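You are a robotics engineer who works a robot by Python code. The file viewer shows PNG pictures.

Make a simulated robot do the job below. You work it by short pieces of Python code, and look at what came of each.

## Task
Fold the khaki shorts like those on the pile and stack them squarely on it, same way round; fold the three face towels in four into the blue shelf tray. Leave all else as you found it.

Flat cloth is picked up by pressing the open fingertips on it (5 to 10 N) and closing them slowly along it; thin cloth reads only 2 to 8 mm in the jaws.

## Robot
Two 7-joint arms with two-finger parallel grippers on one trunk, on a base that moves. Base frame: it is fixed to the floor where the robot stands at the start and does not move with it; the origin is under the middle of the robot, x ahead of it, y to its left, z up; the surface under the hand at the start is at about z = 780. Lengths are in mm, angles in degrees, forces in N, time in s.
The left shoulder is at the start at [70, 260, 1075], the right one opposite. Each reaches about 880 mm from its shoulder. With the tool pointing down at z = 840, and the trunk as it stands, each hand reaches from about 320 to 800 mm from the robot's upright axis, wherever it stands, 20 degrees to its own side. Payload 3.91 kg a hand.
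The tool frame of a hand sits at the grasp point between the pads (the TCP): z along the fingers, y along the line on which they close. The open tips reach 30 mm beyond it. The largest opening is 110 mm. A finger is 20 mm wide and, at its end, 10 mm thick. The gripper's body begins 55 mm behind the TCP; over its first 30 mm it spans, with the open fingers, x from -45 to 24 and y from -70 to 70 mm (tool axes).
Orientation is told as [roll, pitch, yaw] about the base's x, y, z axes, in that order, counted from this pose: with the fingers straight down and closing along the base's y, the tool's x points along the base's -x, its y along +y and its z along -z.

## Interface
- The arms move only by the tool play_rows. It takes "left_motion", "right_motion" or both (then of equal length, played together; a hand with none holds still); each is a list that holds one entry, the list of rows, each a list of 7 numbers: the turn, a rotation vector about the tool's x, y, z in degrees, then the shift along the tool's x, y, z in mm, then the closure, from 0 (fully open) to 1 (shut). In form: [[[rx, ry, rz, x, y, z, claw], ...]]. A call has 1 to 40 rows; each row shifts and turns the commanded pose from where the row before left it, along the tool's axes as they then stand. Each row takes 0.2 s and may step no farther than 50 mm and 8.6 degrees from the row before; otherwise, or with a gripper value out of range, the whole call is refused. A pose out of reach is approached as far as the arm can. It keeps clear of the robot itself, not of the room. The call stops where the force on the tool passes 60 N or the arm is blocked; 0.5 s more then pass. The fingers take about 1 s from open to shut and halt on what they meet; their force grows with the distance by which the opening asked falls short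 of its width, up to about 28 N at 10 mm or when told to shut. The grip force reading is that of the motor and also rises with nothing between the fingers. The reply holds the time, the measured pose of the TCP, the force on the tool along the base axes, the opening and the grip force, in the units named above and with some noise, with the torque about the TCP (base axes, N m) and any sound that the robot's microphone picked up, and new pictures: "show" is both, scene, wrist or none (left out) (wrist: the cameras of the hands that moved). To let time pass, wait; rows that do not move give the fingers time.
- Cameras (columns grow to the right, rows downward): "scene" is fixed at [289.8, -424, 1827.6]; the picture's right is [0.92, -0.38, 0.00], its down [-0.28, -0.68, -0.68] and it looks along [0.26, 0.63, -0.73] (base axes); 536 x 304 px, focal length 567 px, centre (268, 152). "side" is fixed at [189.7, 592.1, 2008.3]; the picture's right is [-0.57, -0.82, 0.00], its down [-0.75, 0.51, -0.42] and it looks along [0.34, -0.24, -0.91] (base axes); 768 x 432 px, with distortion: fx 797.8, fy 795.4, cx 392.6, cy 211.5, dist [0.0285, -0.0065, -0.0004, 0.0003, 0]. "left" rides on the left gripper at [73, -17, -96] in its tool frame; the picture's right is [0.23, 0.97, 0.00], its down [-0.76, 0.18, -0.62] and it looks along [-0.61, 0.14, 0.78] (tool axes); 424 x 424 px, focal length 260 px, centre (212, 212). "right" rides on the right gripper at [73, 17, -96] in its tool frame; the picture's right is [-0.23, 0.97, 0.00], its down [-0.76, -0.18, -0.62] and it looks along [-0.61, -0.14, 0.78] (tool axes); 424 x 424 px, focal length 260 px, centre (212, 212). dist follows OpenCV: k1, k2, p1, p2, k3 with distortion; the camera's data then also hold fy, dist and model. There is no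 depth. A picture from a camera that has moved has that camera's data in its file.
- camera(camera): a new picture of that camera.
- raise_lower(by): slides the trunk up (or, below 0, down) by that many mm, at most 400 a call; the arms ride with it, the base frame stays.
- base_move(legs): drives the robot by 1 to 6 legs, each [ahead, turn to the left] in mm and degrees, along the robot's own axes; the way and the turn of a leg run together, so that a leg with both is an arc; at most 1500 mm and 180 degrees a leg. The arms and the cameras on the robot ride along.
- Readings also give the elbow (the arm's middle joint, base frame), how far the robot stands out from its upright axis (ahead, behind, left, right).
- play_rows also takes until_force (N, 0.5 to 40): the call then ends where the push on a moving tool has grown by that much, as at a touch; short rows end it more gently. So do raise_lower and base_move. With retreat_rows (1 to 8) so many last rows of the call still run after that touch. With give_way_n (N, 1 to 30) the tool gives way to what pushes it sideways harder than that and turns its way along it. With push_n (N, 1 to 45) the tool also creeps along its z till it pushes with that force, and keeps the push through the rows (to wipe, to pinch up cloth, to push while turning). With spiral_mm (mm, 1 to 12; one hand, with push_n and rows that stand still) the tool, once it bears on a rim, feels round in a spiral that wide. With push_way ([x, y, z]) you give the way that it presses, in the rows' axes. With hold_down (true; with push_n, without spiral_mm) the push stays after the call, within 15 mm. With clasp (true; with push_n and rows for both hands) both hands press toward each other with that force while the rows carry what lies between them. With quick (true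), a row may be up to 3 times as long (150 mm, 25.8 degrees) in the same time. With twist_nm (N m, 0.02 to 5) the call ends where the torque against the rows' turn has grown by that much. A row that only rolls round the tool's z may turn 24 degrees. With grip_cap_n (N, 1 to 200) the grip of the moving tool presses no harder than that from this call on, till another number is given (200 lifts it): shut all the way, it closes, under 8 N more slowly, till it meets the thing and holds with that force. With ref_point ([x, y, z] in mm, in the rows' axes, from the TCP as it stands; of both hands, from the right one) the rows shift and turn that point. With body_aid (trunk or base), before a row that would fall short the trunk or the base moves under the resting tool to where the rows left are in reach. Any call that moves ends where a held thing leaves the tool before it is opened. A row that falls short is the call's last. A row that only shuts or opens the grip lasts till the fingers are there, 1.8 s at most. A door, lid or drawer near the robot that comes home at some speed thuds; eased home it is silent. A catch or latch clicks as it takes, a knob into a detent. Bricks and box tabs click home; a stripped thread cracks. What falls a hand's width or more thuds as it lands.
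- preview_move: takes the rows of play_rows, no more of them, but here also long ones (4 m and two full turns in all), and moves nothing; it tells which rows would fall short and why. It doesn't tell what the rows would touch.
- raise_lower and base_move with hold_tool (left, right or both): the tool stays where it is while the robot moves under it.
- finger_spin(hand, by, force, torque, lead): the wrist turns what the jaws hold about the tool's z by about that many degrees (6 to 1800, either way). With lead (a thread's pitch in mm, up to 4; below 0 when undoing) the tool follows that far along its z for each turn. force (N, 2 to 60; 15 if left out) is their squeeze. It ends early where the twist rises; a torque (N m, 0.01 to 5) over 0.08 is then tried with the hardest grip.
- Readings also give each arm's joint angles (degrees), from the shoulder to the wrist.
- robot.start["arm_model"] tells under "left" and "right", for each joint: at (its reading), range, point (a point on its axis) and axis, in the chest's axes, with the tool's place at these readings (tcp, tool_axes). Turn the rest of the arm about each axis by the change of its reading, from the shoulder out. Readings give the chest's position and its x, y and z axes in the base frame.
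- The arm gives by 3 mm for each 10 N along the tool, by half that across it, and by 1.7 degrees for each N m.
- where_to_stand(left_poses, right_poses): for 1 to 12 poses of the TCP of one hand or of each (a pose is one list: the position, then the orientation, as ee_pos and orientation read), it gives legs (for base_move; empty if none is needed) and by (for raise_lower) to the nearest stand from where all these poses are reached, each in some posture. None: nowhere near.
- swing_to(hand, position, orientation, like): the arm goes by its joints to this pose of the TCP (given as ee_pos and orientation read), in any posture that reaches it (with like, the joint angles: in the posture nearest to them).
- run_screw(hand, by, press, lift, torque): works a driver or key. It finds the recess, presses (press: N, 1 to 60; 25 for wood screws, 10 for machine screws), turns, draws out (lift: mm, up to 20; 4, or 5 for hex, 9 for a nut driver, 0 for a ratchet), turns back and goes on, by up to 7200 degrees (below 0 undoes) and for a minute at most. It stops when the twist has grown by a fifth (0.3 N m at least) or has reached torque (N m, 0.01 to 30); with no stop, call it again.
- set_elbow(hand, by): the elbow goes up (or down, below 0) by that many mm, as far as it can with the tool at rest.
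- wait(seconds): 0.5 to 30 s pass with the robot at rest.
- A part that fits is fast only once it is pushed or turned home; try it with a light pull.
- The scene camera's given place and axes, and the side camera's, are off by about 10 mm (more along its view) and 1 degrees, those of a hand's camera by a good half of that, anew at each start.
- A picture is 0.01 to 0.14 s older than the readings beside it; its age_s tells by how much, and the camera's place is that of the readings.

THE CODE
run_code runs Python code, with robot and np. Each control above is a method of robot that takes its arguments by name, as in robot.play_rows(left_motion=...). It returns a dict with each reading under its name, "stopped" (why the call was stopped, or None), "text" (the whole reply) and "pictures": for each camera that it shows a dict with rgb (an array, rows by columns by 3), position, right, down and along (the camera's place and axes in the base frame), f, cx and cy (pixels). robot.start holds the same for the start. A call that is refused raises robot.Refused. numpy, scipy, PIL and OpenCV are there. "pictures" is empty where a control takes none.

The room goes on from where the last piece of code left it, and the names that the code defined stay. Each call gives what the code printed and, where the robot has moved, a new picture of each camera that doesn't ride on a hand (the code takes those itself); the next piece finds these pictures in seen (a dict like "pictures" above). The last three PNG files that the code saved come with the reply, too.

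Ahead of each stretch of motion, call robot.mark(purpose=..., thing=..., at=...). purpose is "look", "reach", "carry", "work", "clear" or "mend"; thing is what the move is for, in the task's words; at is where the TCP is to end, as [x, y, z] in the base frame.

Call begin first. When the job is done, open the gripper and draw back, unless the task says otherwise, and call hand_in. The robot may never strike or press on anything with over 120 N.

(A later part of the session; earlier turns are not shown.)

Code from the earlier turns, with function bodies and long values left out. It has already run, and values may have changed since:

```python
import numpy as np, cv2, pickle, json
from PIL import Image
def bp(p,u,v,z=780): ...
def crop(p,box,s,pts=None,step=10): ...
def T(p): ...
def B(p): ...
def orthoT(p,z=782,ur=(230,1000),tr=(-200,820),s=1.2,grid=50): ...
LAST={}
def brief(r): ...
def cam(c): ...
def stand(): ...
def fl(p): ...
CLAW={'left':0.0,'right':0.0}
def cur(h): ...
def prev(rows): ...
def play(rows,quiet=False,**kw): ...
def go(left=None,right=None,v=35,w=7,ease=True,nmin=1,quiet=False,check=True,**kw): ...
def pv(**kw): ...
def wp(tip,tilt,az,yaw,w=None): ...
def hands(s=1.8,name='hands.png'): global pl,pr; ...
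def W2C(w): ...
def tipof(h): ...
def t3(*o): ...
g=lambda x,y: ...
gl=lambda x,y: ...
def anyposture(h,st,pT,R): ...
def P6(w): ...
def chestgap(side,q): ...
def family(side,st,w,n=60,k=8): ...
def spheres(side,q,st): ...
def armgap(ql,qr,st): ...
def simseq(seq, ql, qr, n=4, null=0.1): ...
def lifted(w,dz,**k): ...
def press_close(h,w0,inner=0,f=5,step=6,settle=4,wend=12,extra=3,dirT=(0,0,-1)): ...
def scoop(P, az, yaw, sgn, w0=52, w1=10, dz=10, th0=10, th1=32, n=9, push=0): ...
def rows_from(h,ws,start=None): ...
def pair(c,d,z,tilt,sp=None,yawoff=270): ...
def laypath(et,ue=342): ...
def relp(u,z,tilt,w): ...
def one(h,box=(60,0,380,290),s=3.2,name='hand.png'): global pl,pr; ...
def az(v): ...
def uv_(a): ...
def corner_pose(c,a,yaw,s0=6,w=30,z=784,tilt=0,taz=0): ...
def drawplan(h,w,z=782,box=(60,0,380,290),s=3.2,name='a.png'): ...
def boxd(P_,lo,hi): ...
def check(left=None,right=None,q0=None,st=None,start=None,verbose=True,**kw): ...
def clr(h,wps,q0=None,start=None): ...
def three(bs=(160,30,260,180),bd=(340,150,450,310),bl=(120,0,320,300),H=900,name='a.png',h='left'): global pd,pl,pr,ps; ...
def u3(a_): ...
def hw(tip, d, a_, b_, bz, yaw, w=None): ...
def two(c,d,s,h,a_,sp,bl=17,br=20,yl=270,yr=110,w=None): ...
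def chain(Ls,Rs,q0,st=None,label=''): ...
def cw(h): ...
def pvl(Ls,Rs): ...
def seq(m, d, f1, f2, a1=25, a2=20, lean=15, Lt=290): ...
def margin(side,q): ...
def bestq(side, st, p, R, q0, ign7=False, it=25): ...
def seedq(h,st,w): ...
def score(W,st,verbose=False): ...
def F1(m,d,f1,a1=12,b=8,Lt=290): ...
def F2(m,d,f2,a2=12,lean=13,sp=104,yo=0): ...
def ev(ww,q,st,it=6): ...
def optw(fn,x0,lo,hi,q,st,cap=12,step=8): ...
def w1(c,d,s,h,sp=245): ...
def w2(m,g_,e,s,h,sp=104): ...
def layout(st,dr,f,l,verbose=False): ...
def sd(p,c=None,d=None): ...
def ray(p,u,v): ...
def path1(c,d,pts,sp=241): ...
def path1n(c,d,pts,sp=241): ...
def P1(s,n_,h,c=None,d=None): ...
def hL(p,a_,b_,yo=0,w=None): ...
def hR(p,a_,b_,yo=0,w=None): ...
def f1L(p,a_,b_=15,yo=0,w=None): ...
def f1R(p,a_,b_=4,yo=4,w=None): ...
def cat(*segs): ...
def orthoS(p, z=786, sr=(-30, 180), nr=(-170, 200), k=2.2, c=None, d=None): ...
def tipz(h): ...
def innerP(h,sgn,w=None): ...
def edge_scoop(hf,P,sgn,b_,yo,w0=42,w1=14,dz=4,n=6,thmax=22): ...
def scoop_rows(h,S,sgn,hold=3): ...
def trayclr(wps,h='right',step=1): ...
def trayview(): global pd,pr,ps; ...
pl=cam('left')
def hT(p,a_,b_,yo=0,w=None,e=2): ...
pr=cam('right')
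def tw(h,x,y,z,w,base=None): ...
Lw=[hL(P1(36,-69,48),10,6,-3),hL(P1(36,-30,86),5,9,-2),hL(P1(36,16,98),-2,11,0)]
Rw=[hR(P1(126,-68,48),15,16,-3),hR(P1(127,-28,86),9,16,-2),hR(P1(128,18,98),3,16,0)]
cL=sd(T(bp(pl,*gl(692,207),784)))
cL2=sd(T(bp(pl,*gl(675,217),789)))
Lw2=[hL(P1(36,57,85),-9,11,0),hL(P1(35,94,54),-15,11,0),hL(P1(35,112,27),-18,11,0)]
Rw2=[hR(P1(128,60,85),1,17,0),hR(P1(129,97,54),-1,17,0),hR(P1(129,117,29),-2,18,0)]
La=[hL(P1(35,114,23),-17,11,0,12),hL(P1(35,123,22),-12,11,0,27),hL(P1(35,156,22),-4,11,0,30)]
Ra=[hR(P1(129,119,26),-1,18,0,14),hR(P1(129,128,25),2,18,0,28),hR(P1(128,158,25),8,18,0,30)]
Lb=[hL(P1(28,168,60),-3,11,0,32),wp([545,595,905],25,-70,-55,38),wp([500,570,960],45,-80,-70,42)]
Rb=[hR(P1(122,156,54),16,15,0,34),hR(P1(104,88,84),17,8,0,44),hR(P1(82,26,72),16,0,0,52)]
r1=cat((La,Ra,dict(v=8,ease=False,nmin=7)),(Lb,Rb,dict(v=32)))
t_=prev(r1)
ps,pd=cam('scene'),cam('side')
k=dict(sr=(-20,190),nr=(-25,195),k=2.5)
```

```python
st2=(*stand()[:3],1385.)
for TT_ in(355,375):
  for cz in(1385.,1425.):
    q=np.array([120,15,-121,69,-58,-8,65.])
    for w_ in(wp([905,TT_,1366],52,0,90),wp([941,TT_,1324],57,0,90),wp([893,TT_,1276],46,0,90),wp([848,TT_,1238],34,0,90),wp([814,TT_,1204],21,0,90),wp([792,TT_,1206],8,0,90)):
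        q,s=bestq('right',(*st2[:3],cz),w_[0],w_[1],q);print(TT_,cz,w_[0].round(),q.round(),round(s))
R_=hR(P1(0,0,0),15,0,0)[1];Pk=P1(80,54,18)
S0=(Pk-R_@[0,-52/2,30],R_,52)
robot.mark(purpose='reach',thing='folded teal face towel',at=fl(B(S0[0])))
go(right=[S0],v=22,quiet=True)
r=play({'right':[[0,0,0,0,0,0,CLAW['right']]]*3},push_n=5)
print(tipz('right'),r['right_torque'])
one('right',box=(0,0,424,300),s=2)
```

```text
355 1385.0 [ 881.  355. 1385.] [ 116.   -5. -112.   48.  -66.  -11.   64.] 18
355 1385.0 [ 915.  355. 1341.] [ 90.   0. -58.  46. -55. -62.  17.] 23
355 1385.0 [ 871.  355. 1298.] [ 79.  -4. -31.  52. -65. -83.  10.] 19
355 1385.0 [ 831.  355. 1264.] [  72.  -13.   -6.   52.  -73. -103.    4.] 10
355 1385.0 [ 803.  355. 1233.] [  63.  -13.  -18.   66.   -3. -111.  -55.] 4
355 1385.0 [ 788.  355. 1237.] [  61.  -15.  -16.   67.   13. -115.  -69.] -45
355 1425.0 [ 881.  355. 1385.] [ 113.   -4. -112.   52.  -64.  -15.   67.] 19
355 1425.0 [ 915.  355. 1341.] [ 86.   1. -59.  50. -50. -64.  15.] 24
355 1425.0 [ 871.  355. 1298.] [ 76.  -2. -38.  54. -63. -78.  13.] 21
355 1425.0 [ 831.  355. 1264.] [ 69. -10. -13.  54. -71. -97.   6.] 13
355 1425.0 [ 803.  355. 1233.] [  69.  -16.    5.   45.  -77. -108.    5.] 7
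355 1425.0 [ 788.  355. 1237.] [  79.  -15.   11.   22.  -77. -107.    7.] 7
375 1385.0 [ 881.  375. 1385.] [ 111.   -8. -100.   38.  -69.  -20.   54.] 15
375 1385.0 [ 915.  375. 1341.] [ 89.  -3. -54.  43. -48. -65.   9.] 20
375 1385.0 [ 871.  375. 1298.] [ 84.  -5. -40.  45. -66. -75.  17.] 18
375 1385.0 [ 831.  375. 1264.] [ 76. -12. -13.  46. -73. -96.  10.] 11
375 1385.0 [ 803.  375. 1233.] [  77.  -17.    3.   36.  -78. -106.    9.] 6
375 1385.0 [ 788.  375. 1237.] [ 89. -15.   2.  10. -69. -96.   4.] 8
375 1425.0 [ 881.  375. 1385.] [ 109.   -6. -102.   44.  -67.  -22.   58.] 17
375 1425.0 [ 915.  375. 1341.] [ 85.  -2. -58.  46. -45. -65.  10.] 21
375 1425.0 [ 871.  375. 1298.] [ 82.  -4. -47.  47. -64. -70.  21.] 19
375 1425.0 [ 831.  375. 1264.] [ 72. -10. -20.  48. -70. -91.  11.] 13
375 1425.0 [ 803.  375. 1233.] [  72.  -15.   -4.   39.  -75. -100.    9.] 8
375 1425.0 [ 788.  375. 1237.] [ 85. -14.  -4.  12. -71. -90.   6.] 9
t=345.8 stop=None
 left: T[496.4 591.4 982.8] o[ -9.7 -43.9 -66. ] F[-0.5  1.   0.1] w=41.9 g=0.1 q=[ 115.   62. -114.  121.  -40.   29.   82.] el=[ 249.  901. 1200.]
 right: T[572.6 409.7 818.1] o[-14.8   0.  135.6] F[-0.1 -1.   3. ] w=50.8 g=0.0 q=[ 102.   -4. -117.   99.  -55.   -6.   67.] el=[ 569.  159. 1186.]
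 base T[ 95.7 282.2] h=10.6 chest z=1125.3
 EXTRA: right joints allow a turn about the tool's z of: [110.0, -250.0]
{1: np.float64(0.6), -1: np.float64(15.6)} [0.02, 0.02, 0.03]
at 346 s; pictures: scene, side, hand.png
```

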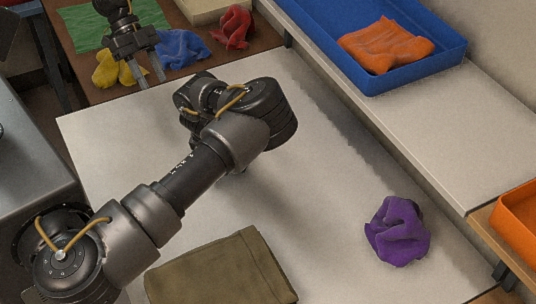

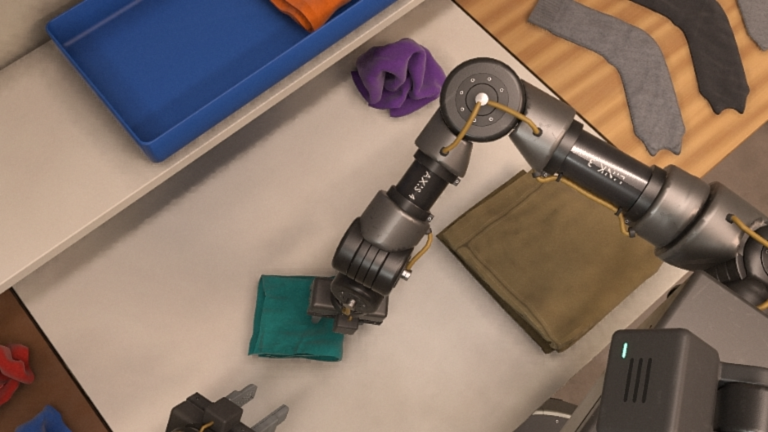

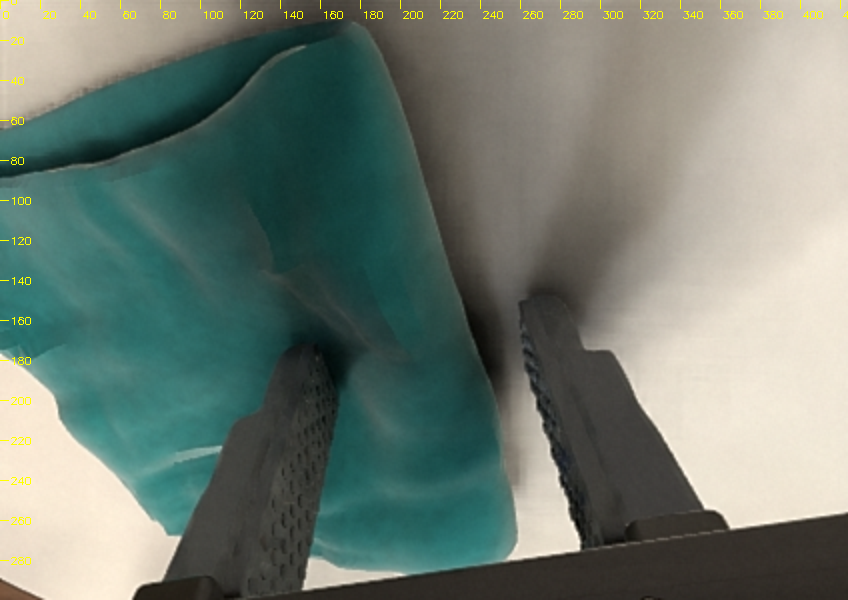

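```python
SR=edge_scoop(hR,innerP('right',-1,52),-1,0,0,w0=52,w1=17,dz=15.2,n=8,thmax=38)
rr={'right':scoop_rows('right',SR,-1)[1:]}
r=play(rr,push_n=4.5)
print(tipz('right'))
hands(name='b.png')
if 7<LAST['right_width']<16:
    robot.mark(purpose='carry',thing='folded teal face towel to the blue shelf tray',at=fl(B([805,365,1230])))
    brief(robot.raise_lower(by=275))
    hands()
```

```text
t=348.4 stop=None
 left: T[496.2 591.3 982.9] o[ -9.7 -43.9 -66. ] F[-0.4  0.8  0.3] w=41.9 g=0.0 q=[ 115.   62. -114.  121.  -40.   29.   82.] el=[ 249.  901. 1200.]
 right: T[578.4 416.  815.7] o[-37.6   0.1 135.9] F[-0.6 -0.8  3. ] w=12.3 g=25.9 q=[  97.    1. -120.  111.  -46.  -38.   66.] el=[ 581.  129. 1159.]
 base T[ 95.7 282.2] h=10.6 chest z=1125.3
 EXTRA: right joints allow a turn about the tool's z of: [120.0, -250.0]
{1: np.float64(3.3), -1: np.float64(15.7)}
t=352.3 stop=None
 left: T[ 496.7  591.1 1256.9] o[ -9.7 -43.9 -66. ] F[-0.5  0.8  0.1] w=41.9 g=0.0 q=[ 116.   61. -116.  121.  -39.   29.   82.] el=[ 249.  900. 1478.]
 right: T[ 579.   417.1 1089. ] o[-37.4   0.1 135.9] F[ 0.2 -0.9  0.2] w=12.1 g=25.6 q=[  97.    1. -120.  111.  -46.  -38.   66.] el=[ 581.  130. 1433.]
 base T[ 95.7 282.2] h=10.6 chest z=1399.4
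at 353 s; pictures: scene, side, b.png, hands.png
```

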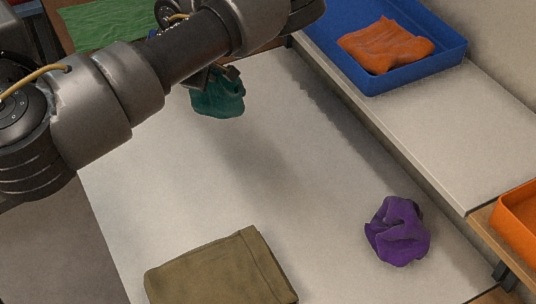

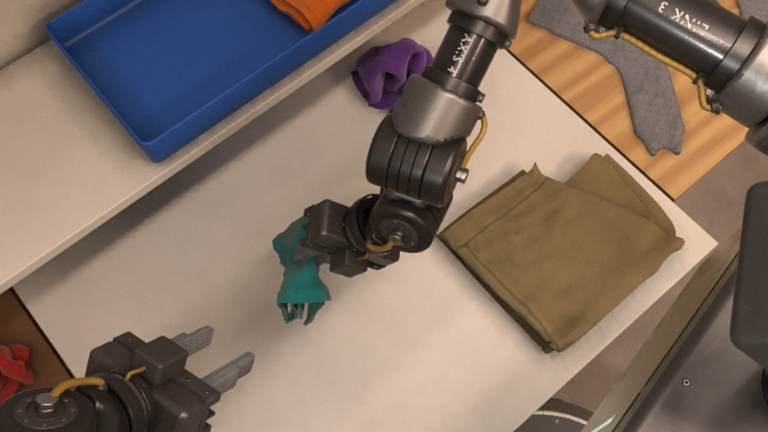

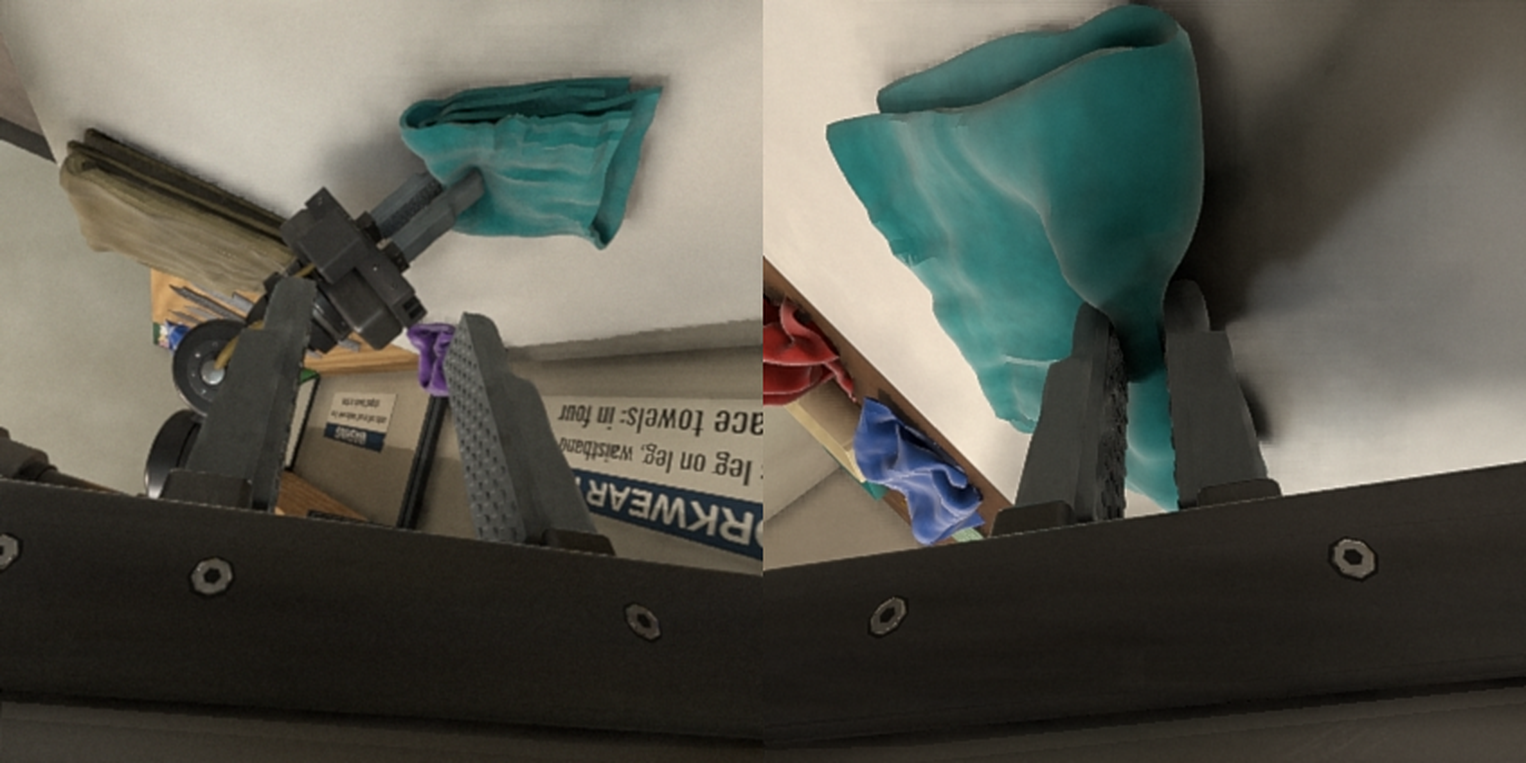

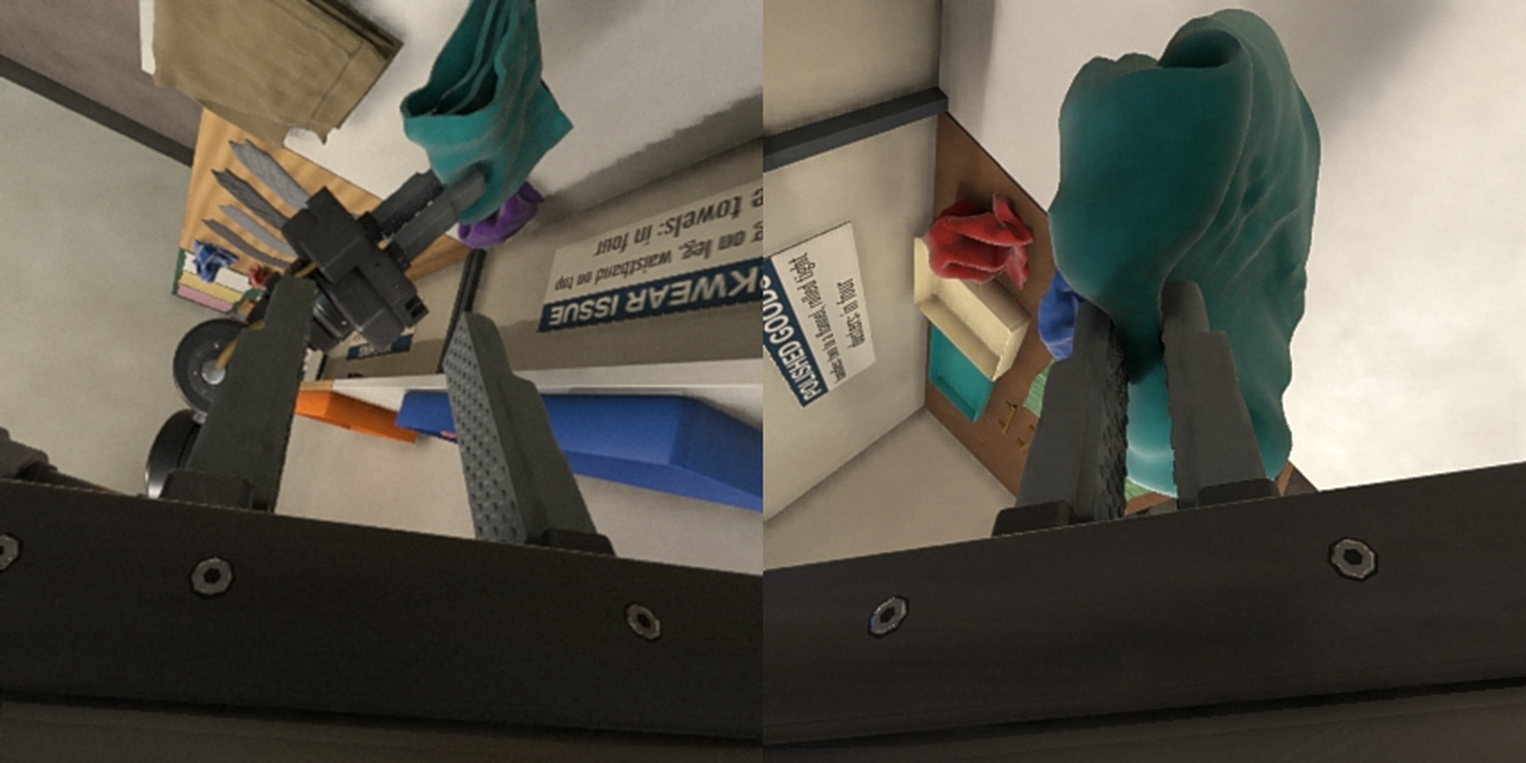

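```python
TT=372
def hS(p,a_,b_=0,w=None): return hw(p,0,a_,b_,90,90,w)
Rw=[wp([605,410,1215],38,35,125),wp([660,392,1348],42,20,108),wp([790,378,1382],48,8,95),hS([900,TT,1368],54,2),hS([935,TT,1330],56,2)]
Rw2=[hS([935,TT,1302],55,2),hS([893,TT,1274],47,2),hS([848,TT,1238],36,3),hS([816,TT,1204],24,5)]
Ra=[hS([812,TT,1200],22,6,15),hS([803,TT,1201],17,8,28),hS([795,TT,1207],12,9,29)]
Rb=[hS([790,TT-3,1245],13,10,30),hS([770,TT-20,1320],20,10,32)]
qq=check(right=Rw+Rw2+Ra+Rb);print(pv(right=Rw+Rw2+Ra+Rb));trayclr(Rw+Rw2+Ra+Rb)
```

```text
n 31 err 0.0 armgap 126.0 @ 2 shelf L/R [214.   9.] table [447. 264.] 
 qL [ 116.   61. -116.  121.  -39.   29.   82.] qR [ 118.    5. -105.   67.  -74.   14.   74.]
every row is in reach
err 0.0 tray/wall/shelf [31. 31. 77.] [ 118.    5. -105.   67.  -74.   14.   74.]
at 353 s; pictures: scene, side
```

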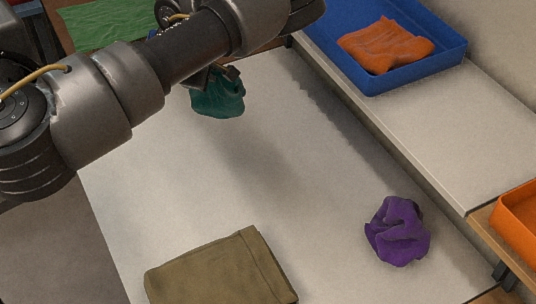

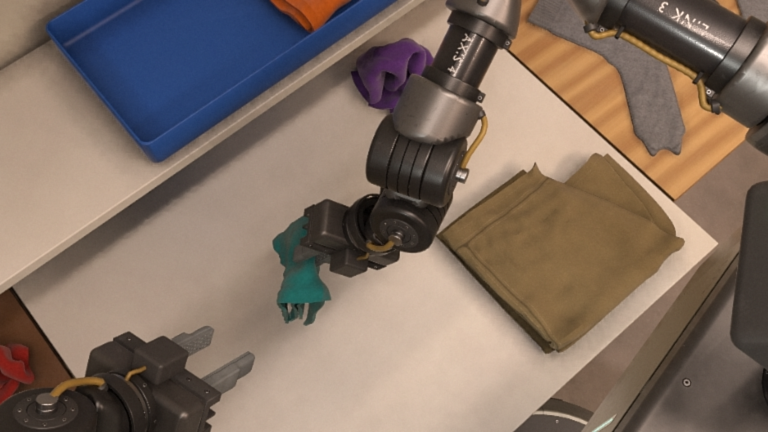

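```python
Rw[-1]=hS([930,TT,1326],55,2)
go(right=Rw,v=32)
def trayview():
    global ps,pr,pd
    ps=cam('scene');pr=cam('right');pd=cam('side')
    A_=crop(pd,(40,0,380,170),500/170,step=20);B_=crop(pr,(0,0,424,300),500/300,step=40)
    hh=min(A_.shape[0],B_.shape[0]);Image.fromarray(np.hstack([A_[:hh],B_[:hh]])).save('a.png')
trayview()
```

```text
t=358.0 stop=None
 left: T[ 496.7  591.5 1257.9] o[ -9.7 -43.9 -66. ] F[-0.3  0.6  0.3] w=41.9 g=0.1 q=[ 116.   61. -116.  121.  -39.   29.   82.] el=[ 249.  900. 1478.]
 right: T[ 904.2  368.4 1343.8] o[-55.   -1.4  91.4] F[ 1.3  0.5 -0.2] w=12.1 g=25.4 q=[ 112.   -7. -123.   49.  -55.  -11.   70.] el=[ 546.  173. 1526.]
 base T[ 95.7 282.2] h=10.6 chest z=1399.7
 EXTRA: right joints allow a turn about the tool's z of: [290.0, -260.0]
at 358 s; pictures: scene, side, a.png
```

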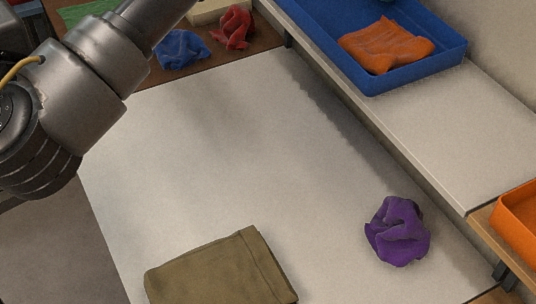

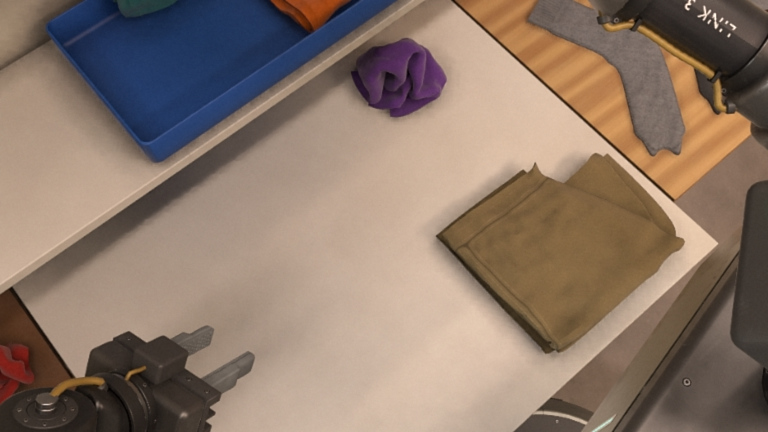

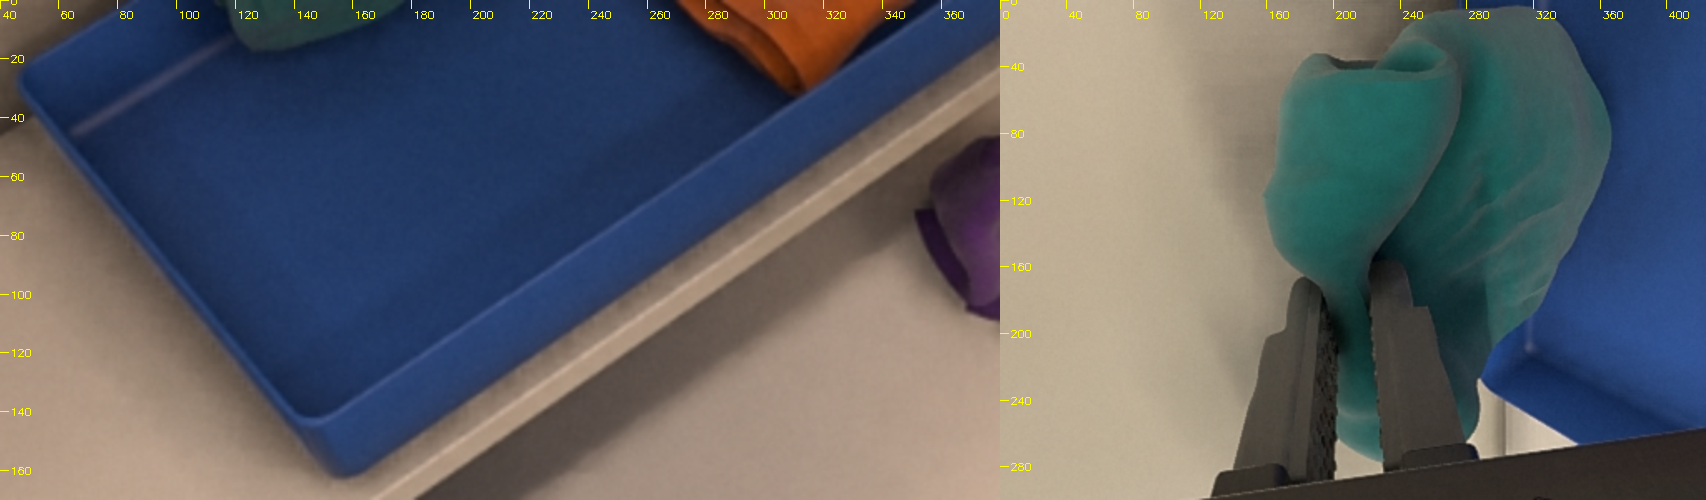

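```python
Rw2=[hS([926,TT,1302],54,2),hS([890,TT,1272],47,2),hS([848,TT,1238],36,3),hS([818,TT,1205],24,5)]
go(right=Rw2,v=17,w=5)
trayview()
```

```text
t=361.4 stop=None
 left: T[ 496.6  591.1 1258. ] o[ -9.7 -43.9 -66. ] F[-0.5  0.7  0.1] w=41.9 g=0.0 q=[ 116.   61. -116.  121.  -39.   29.   82.] el=[ 249.  900. 1478.]
 right: T[ 805.9  368.9 1234.2] o[-24.2  -4.3  92. ] F[ 0.8 -0.2  0.3] w=11.7 g=24.2 q=[ 107.   -3. -112.   56.  -67.    6.   71.] el=[ 563.  154. 1496.]
 base T[ 95.7 282.2] h=10.6 chest z=1399.7
 EXTRA: right joints allow a turn about the tool's z of: [110.0, -260.0]
at 361 s; pictures: scene, side, a.png
```

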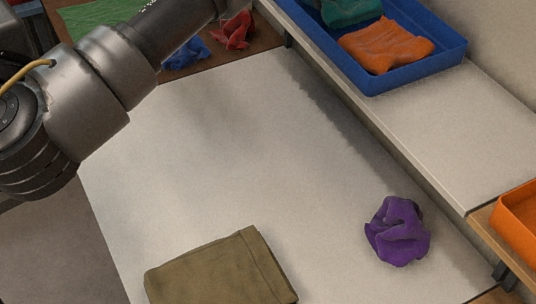

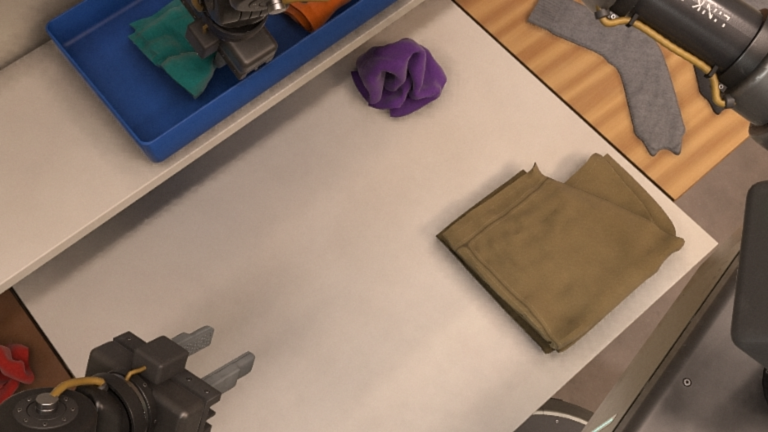

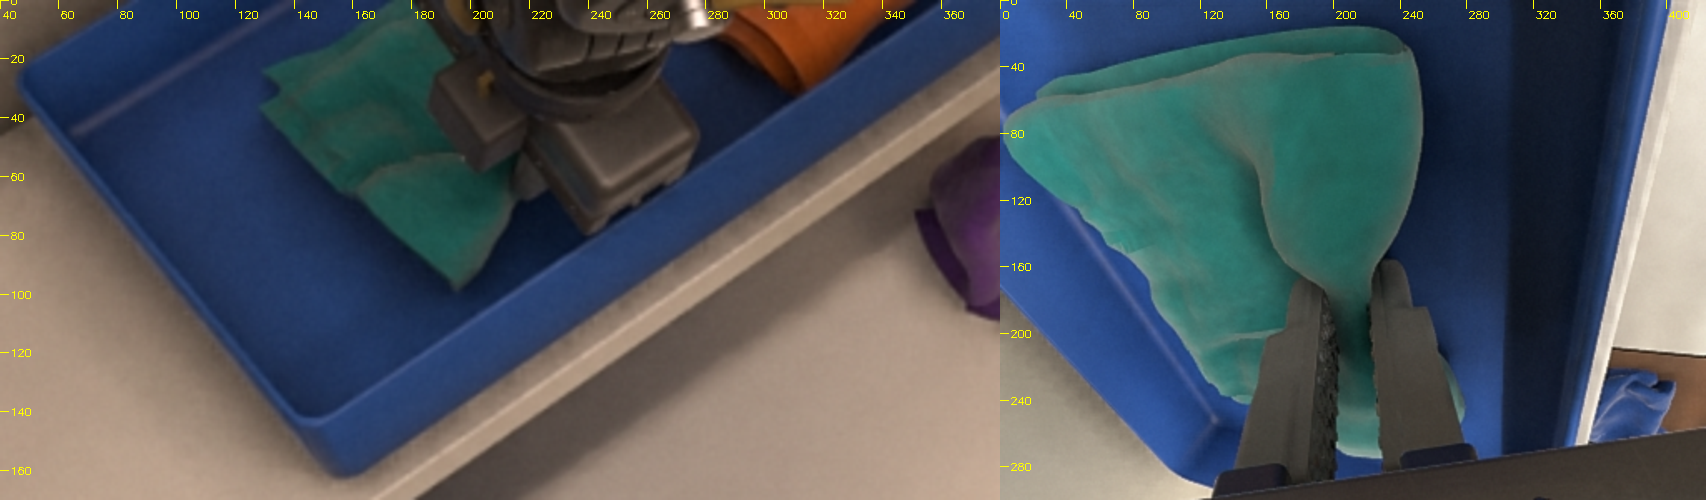

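```python
Ra=[hS([813,TT,1201],22,6,16),hS([804,TT,1202],17,8,29),hS([796,TT,1208],12,9,30)]
Rb=[hS([791,TT-3,1247],13,10,30),hS([765,TT-30,1322],20,10,32)]
r1=cat((None,Ra,dict(v=7,ease=False,nmin=6)),(None,Rb,dict(v=28)));t_=prev(r1);assert 'every row' in t_
robot.mark(purpose='clear',thing='teal face towel in the tray',at=fl(B(Rb[-1][0])))
play(r1)
trayview()
Image.fromarray(np.hstack([orthoT(p,1195,(740,980),(110,510),1.5) for p in(ps,pr,pd)])).save('b.png')
```

```text
13 rows; every row is in reach
t=364.8 stop=None
 left: T[ 496.7  591.  1258. ] o[ -9.7 -43.9 -66. ] F[-0.4  0.7  0.1] w=41.9 g=0.0 q=[ 116.   61. -116.  121.  -39.   29.   82.] el=[ 249.  900. 1479.]
 right: T[ 754.5  336.7 1350.2] o[-20.3  -9.5  93.4] F[ 0.3 -0.8  0.4] w=32.0 g=0.0 q=[ 120.    7. -106.   72.  -72.   15.   77.] el=[ 545.   84. 1580.]
 base T[ 95.7 282.2] h=10.6 chest z=1400.2
 EXTRA: right joints allow a turn about the tool's z of: [100.0, -270.0]
at 365 s; pictures: scene, side, a.png, b.png
```

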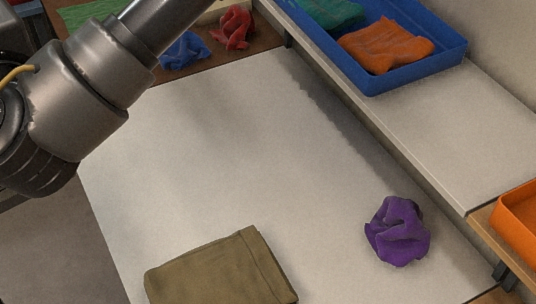

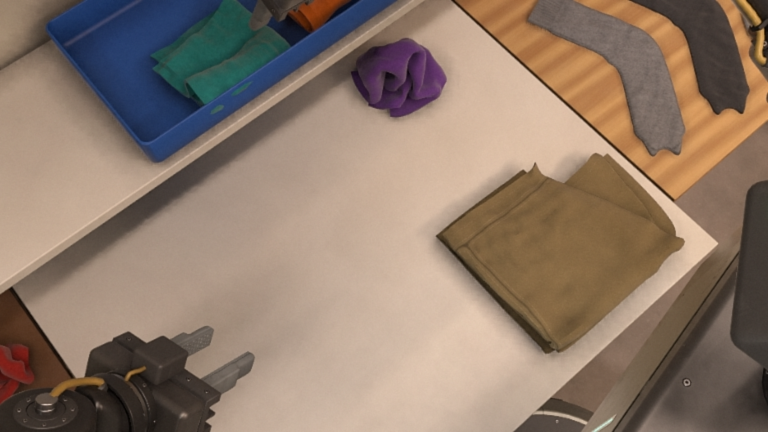

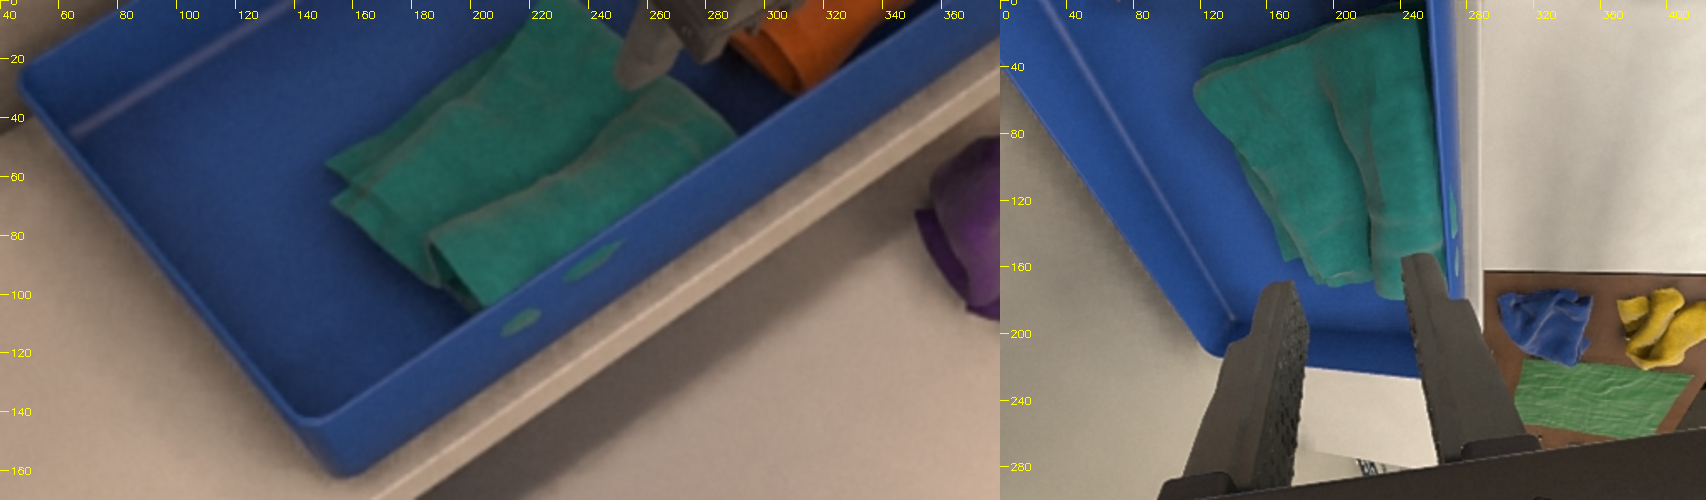

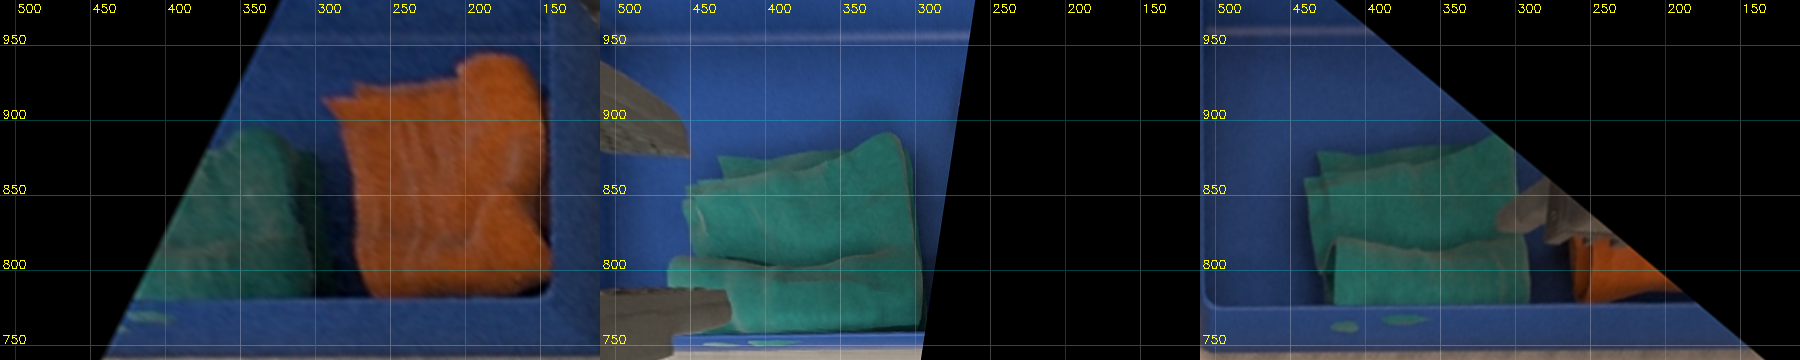

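```python
ps=cam('scene');pr=cam('right');pd=cam('side')
A_=crop(pd,(140,0,310,125),6.4);B_=crop(pr,(100,0,300,200),4,step=20)
Image.fromarray(np.hstack([A_,B_])).save('a.png')
Image.fromarray(crop(ps,(275,0,400,60),9)).save('b.png')
```

```text
at 365 s; pictures: a.png, b.png
```

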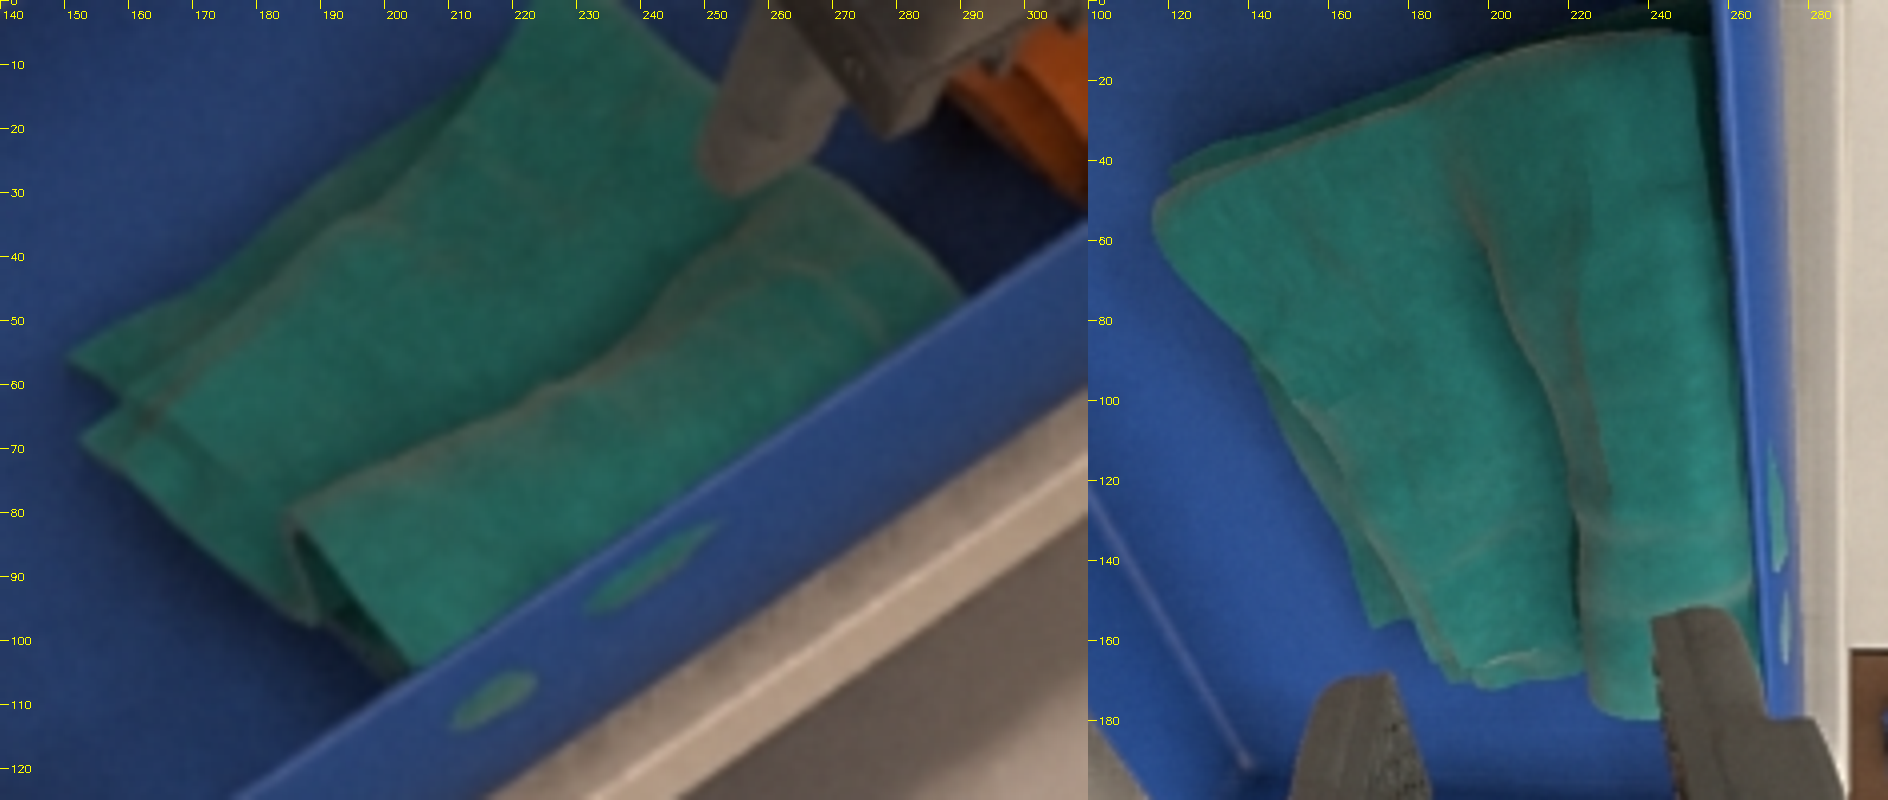

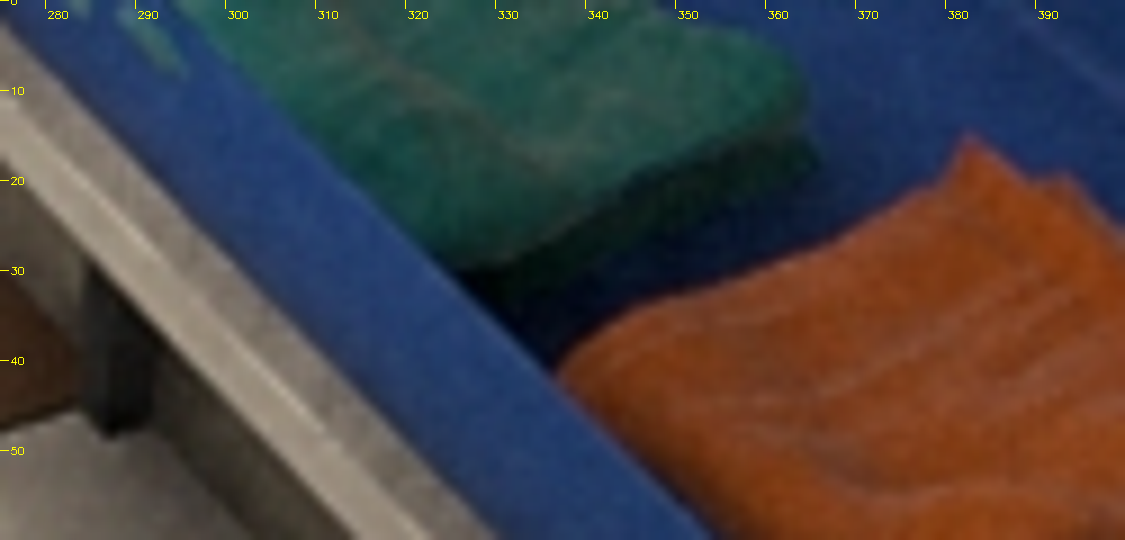

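```python
Rw=[hS([815,372,1280],30,8,10),hS([840,380,1235],34,6,0),hS([843,380,1207],34,6,0)]
Rd=[hS([888,380,1202],38,6,0)]
qq=check(right=Rw+Rd);print(pv(right=Rw+Rd));trayclr(Rw+Rd)
robot.mark(purpose='mend',thing='teal face towel, bunched at the tray front: slide it flat',at=fl(B(Rd[-1][0])))
go(right=Rw,v=25,quiet=True)
pw=cur('right')[1].T@np.array([0,0,-1.])
r=play({'right':[[0,0,0,0,0,0,1.0]]*4},push_n=3.5,push_way=fl(pw*100))
print(tipof('right'))
trayview()
```

```text
n 9 err 0.0 armgap 253.0 @ 6 shelf L/R [214.   4.] table [448. 402.] 
 qL [ 116.   61. -116.  121.  -39.   29.   82.] qR [ 103.   -5. -117.   48.  -56.   -4.   66.]
every row is in reach
err 0.0 tray/wall/shelf [-0. 71. 52.] [ 103.   -5. -117.   48.  -56.   -4.   66.]
t=368.1 stop=None
 left: T[ 496.5  591.2 1258. ] o[ -9.7 -43.9 -66. ] F[-0.2  0.8  0.2] w=41.9 g=0.1 q=[ 116.   61. -116.  121.  -39.   29.   82.] el=[ 249.  900. 1479.]
 right: T[ 825.6  376.7 1230. ] o[-34.   -4.9  93.6] F[ 0.8 -0.7  1.5] w=0.0 g=22.2 q=[ 107.   -2. -117.   61.  -59.   -4.   75.] el=[ 565.  148. 1497.]
 base T[ 95.7 282.2] h=10.6 chest z=1400.9
 EXTRA: right joints allow a turn about the tool's z of: [300.0, -270.0]
[ 842.8  380.  1204.4]
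at 368 s; pictures: scene, side, a.png
```

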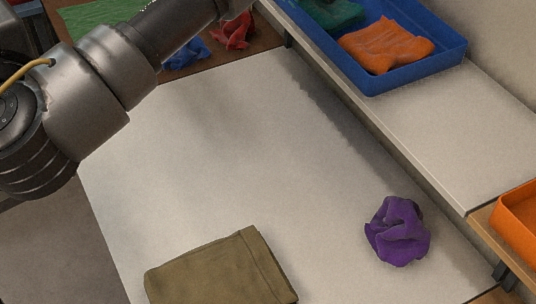

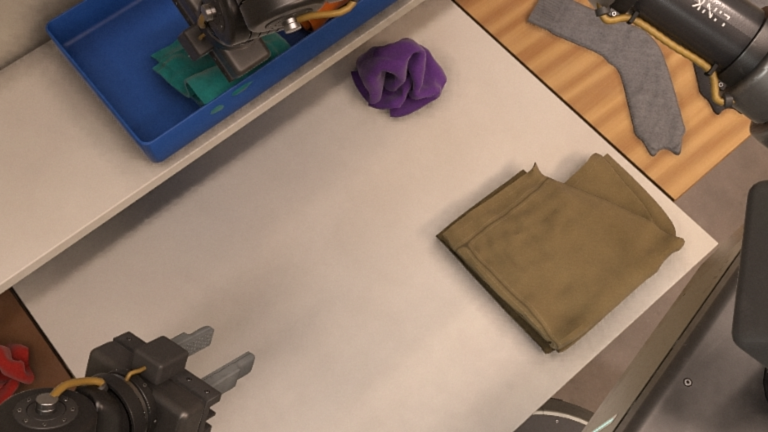

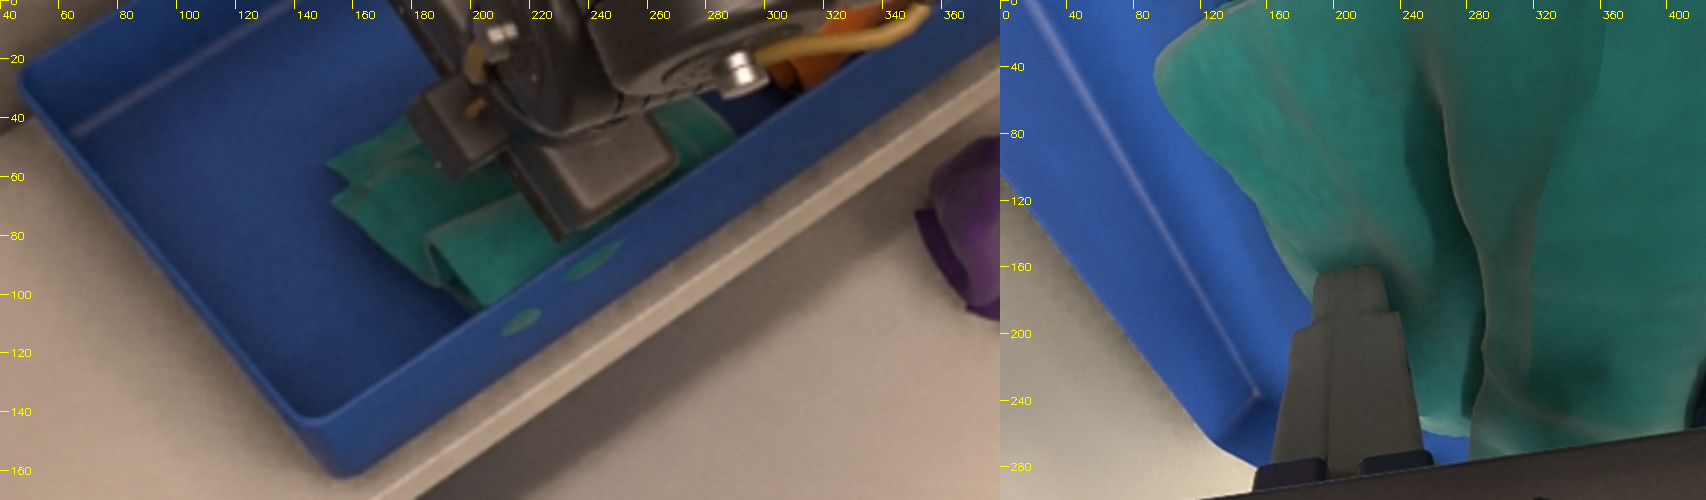

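```python
p0,R0=cur('right');pw=R0.T@np.array([0,0,-1.]);dv=R0.T@np.array([5.,0,0])
r=play({'right':[[0,0,0,0,0,0,1.0]]*2+[[0,0,0,*map(float,dv),1.0]]*6},push_n=3.5,push_way=fl(pw*100))
print(tipof('right'))
trayview()
```

```text
t=370.1 stop=None
 left: T[ 496.2  591.3 1258.1] o[ -9.7 -43.9 -66. ] F[-0.5  0.7  0.2] w=41.9 g=0.0 q=[ 116.   61. -116.  121.  -39.   29.   82.] el=[ 249.  900. 1479.]
 right: T[ 855.1  376.4 1227.8] o[-33.9  -5.   93.6] F[-0.1 -0.1  2.5] w=0.0 g=22.1 q=[ 105.   -5. -119.   50.  -57.    1.   69.] el=[ 563.  166. 1481.]
 base T[ 95.7 282.2] h=10.6 chest z=1400.9
 EXTRA: right joints allow a turn about the tool's z of: [290.0, -260.0]
[ 872.2  379.7 1202.2]
at 370 s; pictures: scene, side, a.png
```

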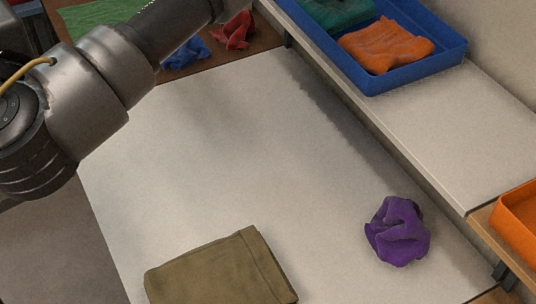

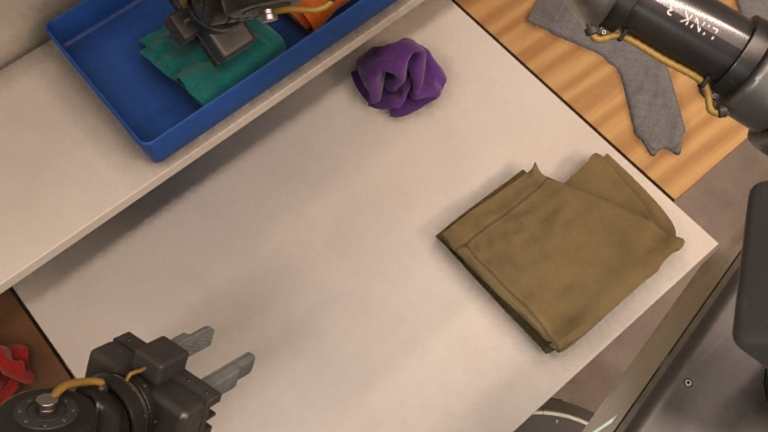

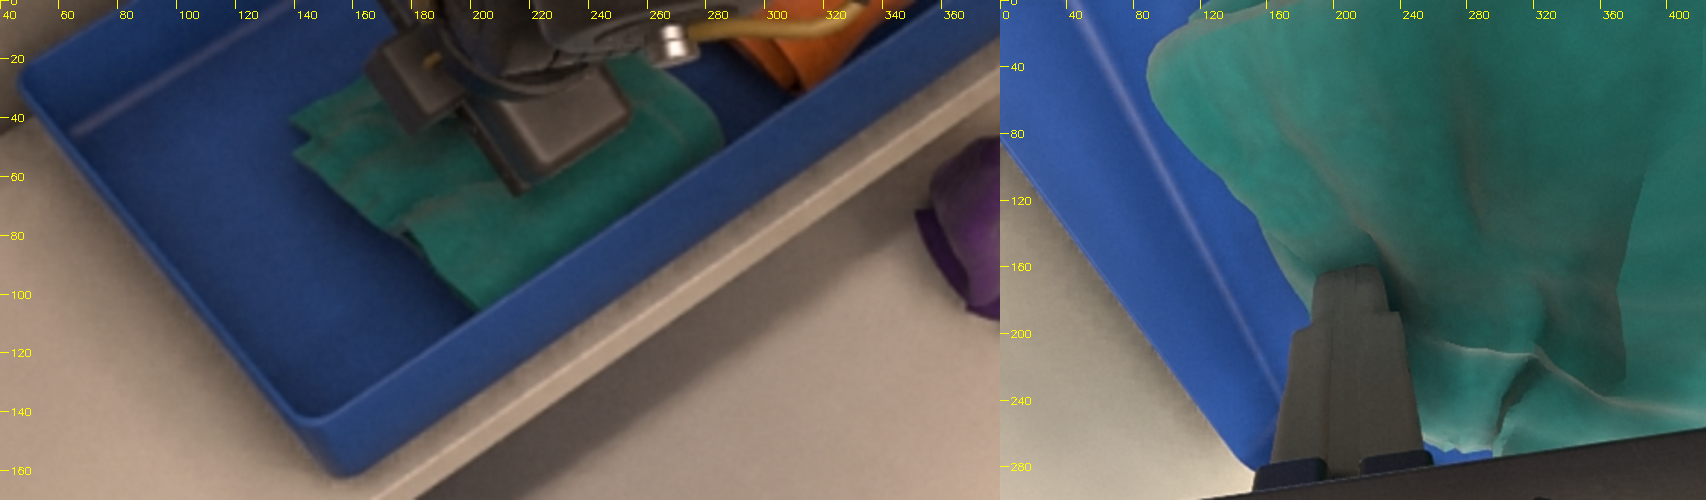

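```python
p0,R0=cur('right');pw=R0.T@np.array([0,0,-1.]);dv=R0.T@np.array([5.,0,0])
r=play({'right':[[0,0,0,*map(float,dv),1.0]]*4},push_n=3.5,push_way=fl(pw*100),quiet=True)
Rb=[hS([890,380,1232],34,6,0),hS([830,360,1300],28,8,14),hS([765,335,1330],20,10,32)]
robot.mark(purpose='clear',thing='teal face towel in the tray',at=fl(B(Rb[-1][0])))
go(right=Rb,v=28)
trayview()
Image.fromarray(np.hstack([orthoT(p,1195,(740,980),(110,510),1.5) for p in(ps,pr,pd)])).save('b.png')
```

```text
t=374.1 stop=None
 left: T[ 496.9  591.1 1257.9] o[ -9.7 -43.9 -66. ] F[-0.5  0.7  0.3] w=41.9 g=0.1 q=[ 116.   61. -116.  121.  -39.   29.   82.] el=[ 249.  900. 1479.]
 right: T[ 755.   329.7 1357.4] o[-20.3  -9.6  93.3] F[ 0.6 -0.6  0.6] w=32.9 g=0.0 q=[ 121.    8. -108.   74.  -70.   17.   78.] el=[ 541.   77. 1590.]
 base T[ 95.7 282.2] h=10.6 chest z=1401.1
 EXTRA: right joints allow a turn about the tool's z of: [100.0, -270.0]
at 374 s; pictures: scene, side, a.png, b.png
```

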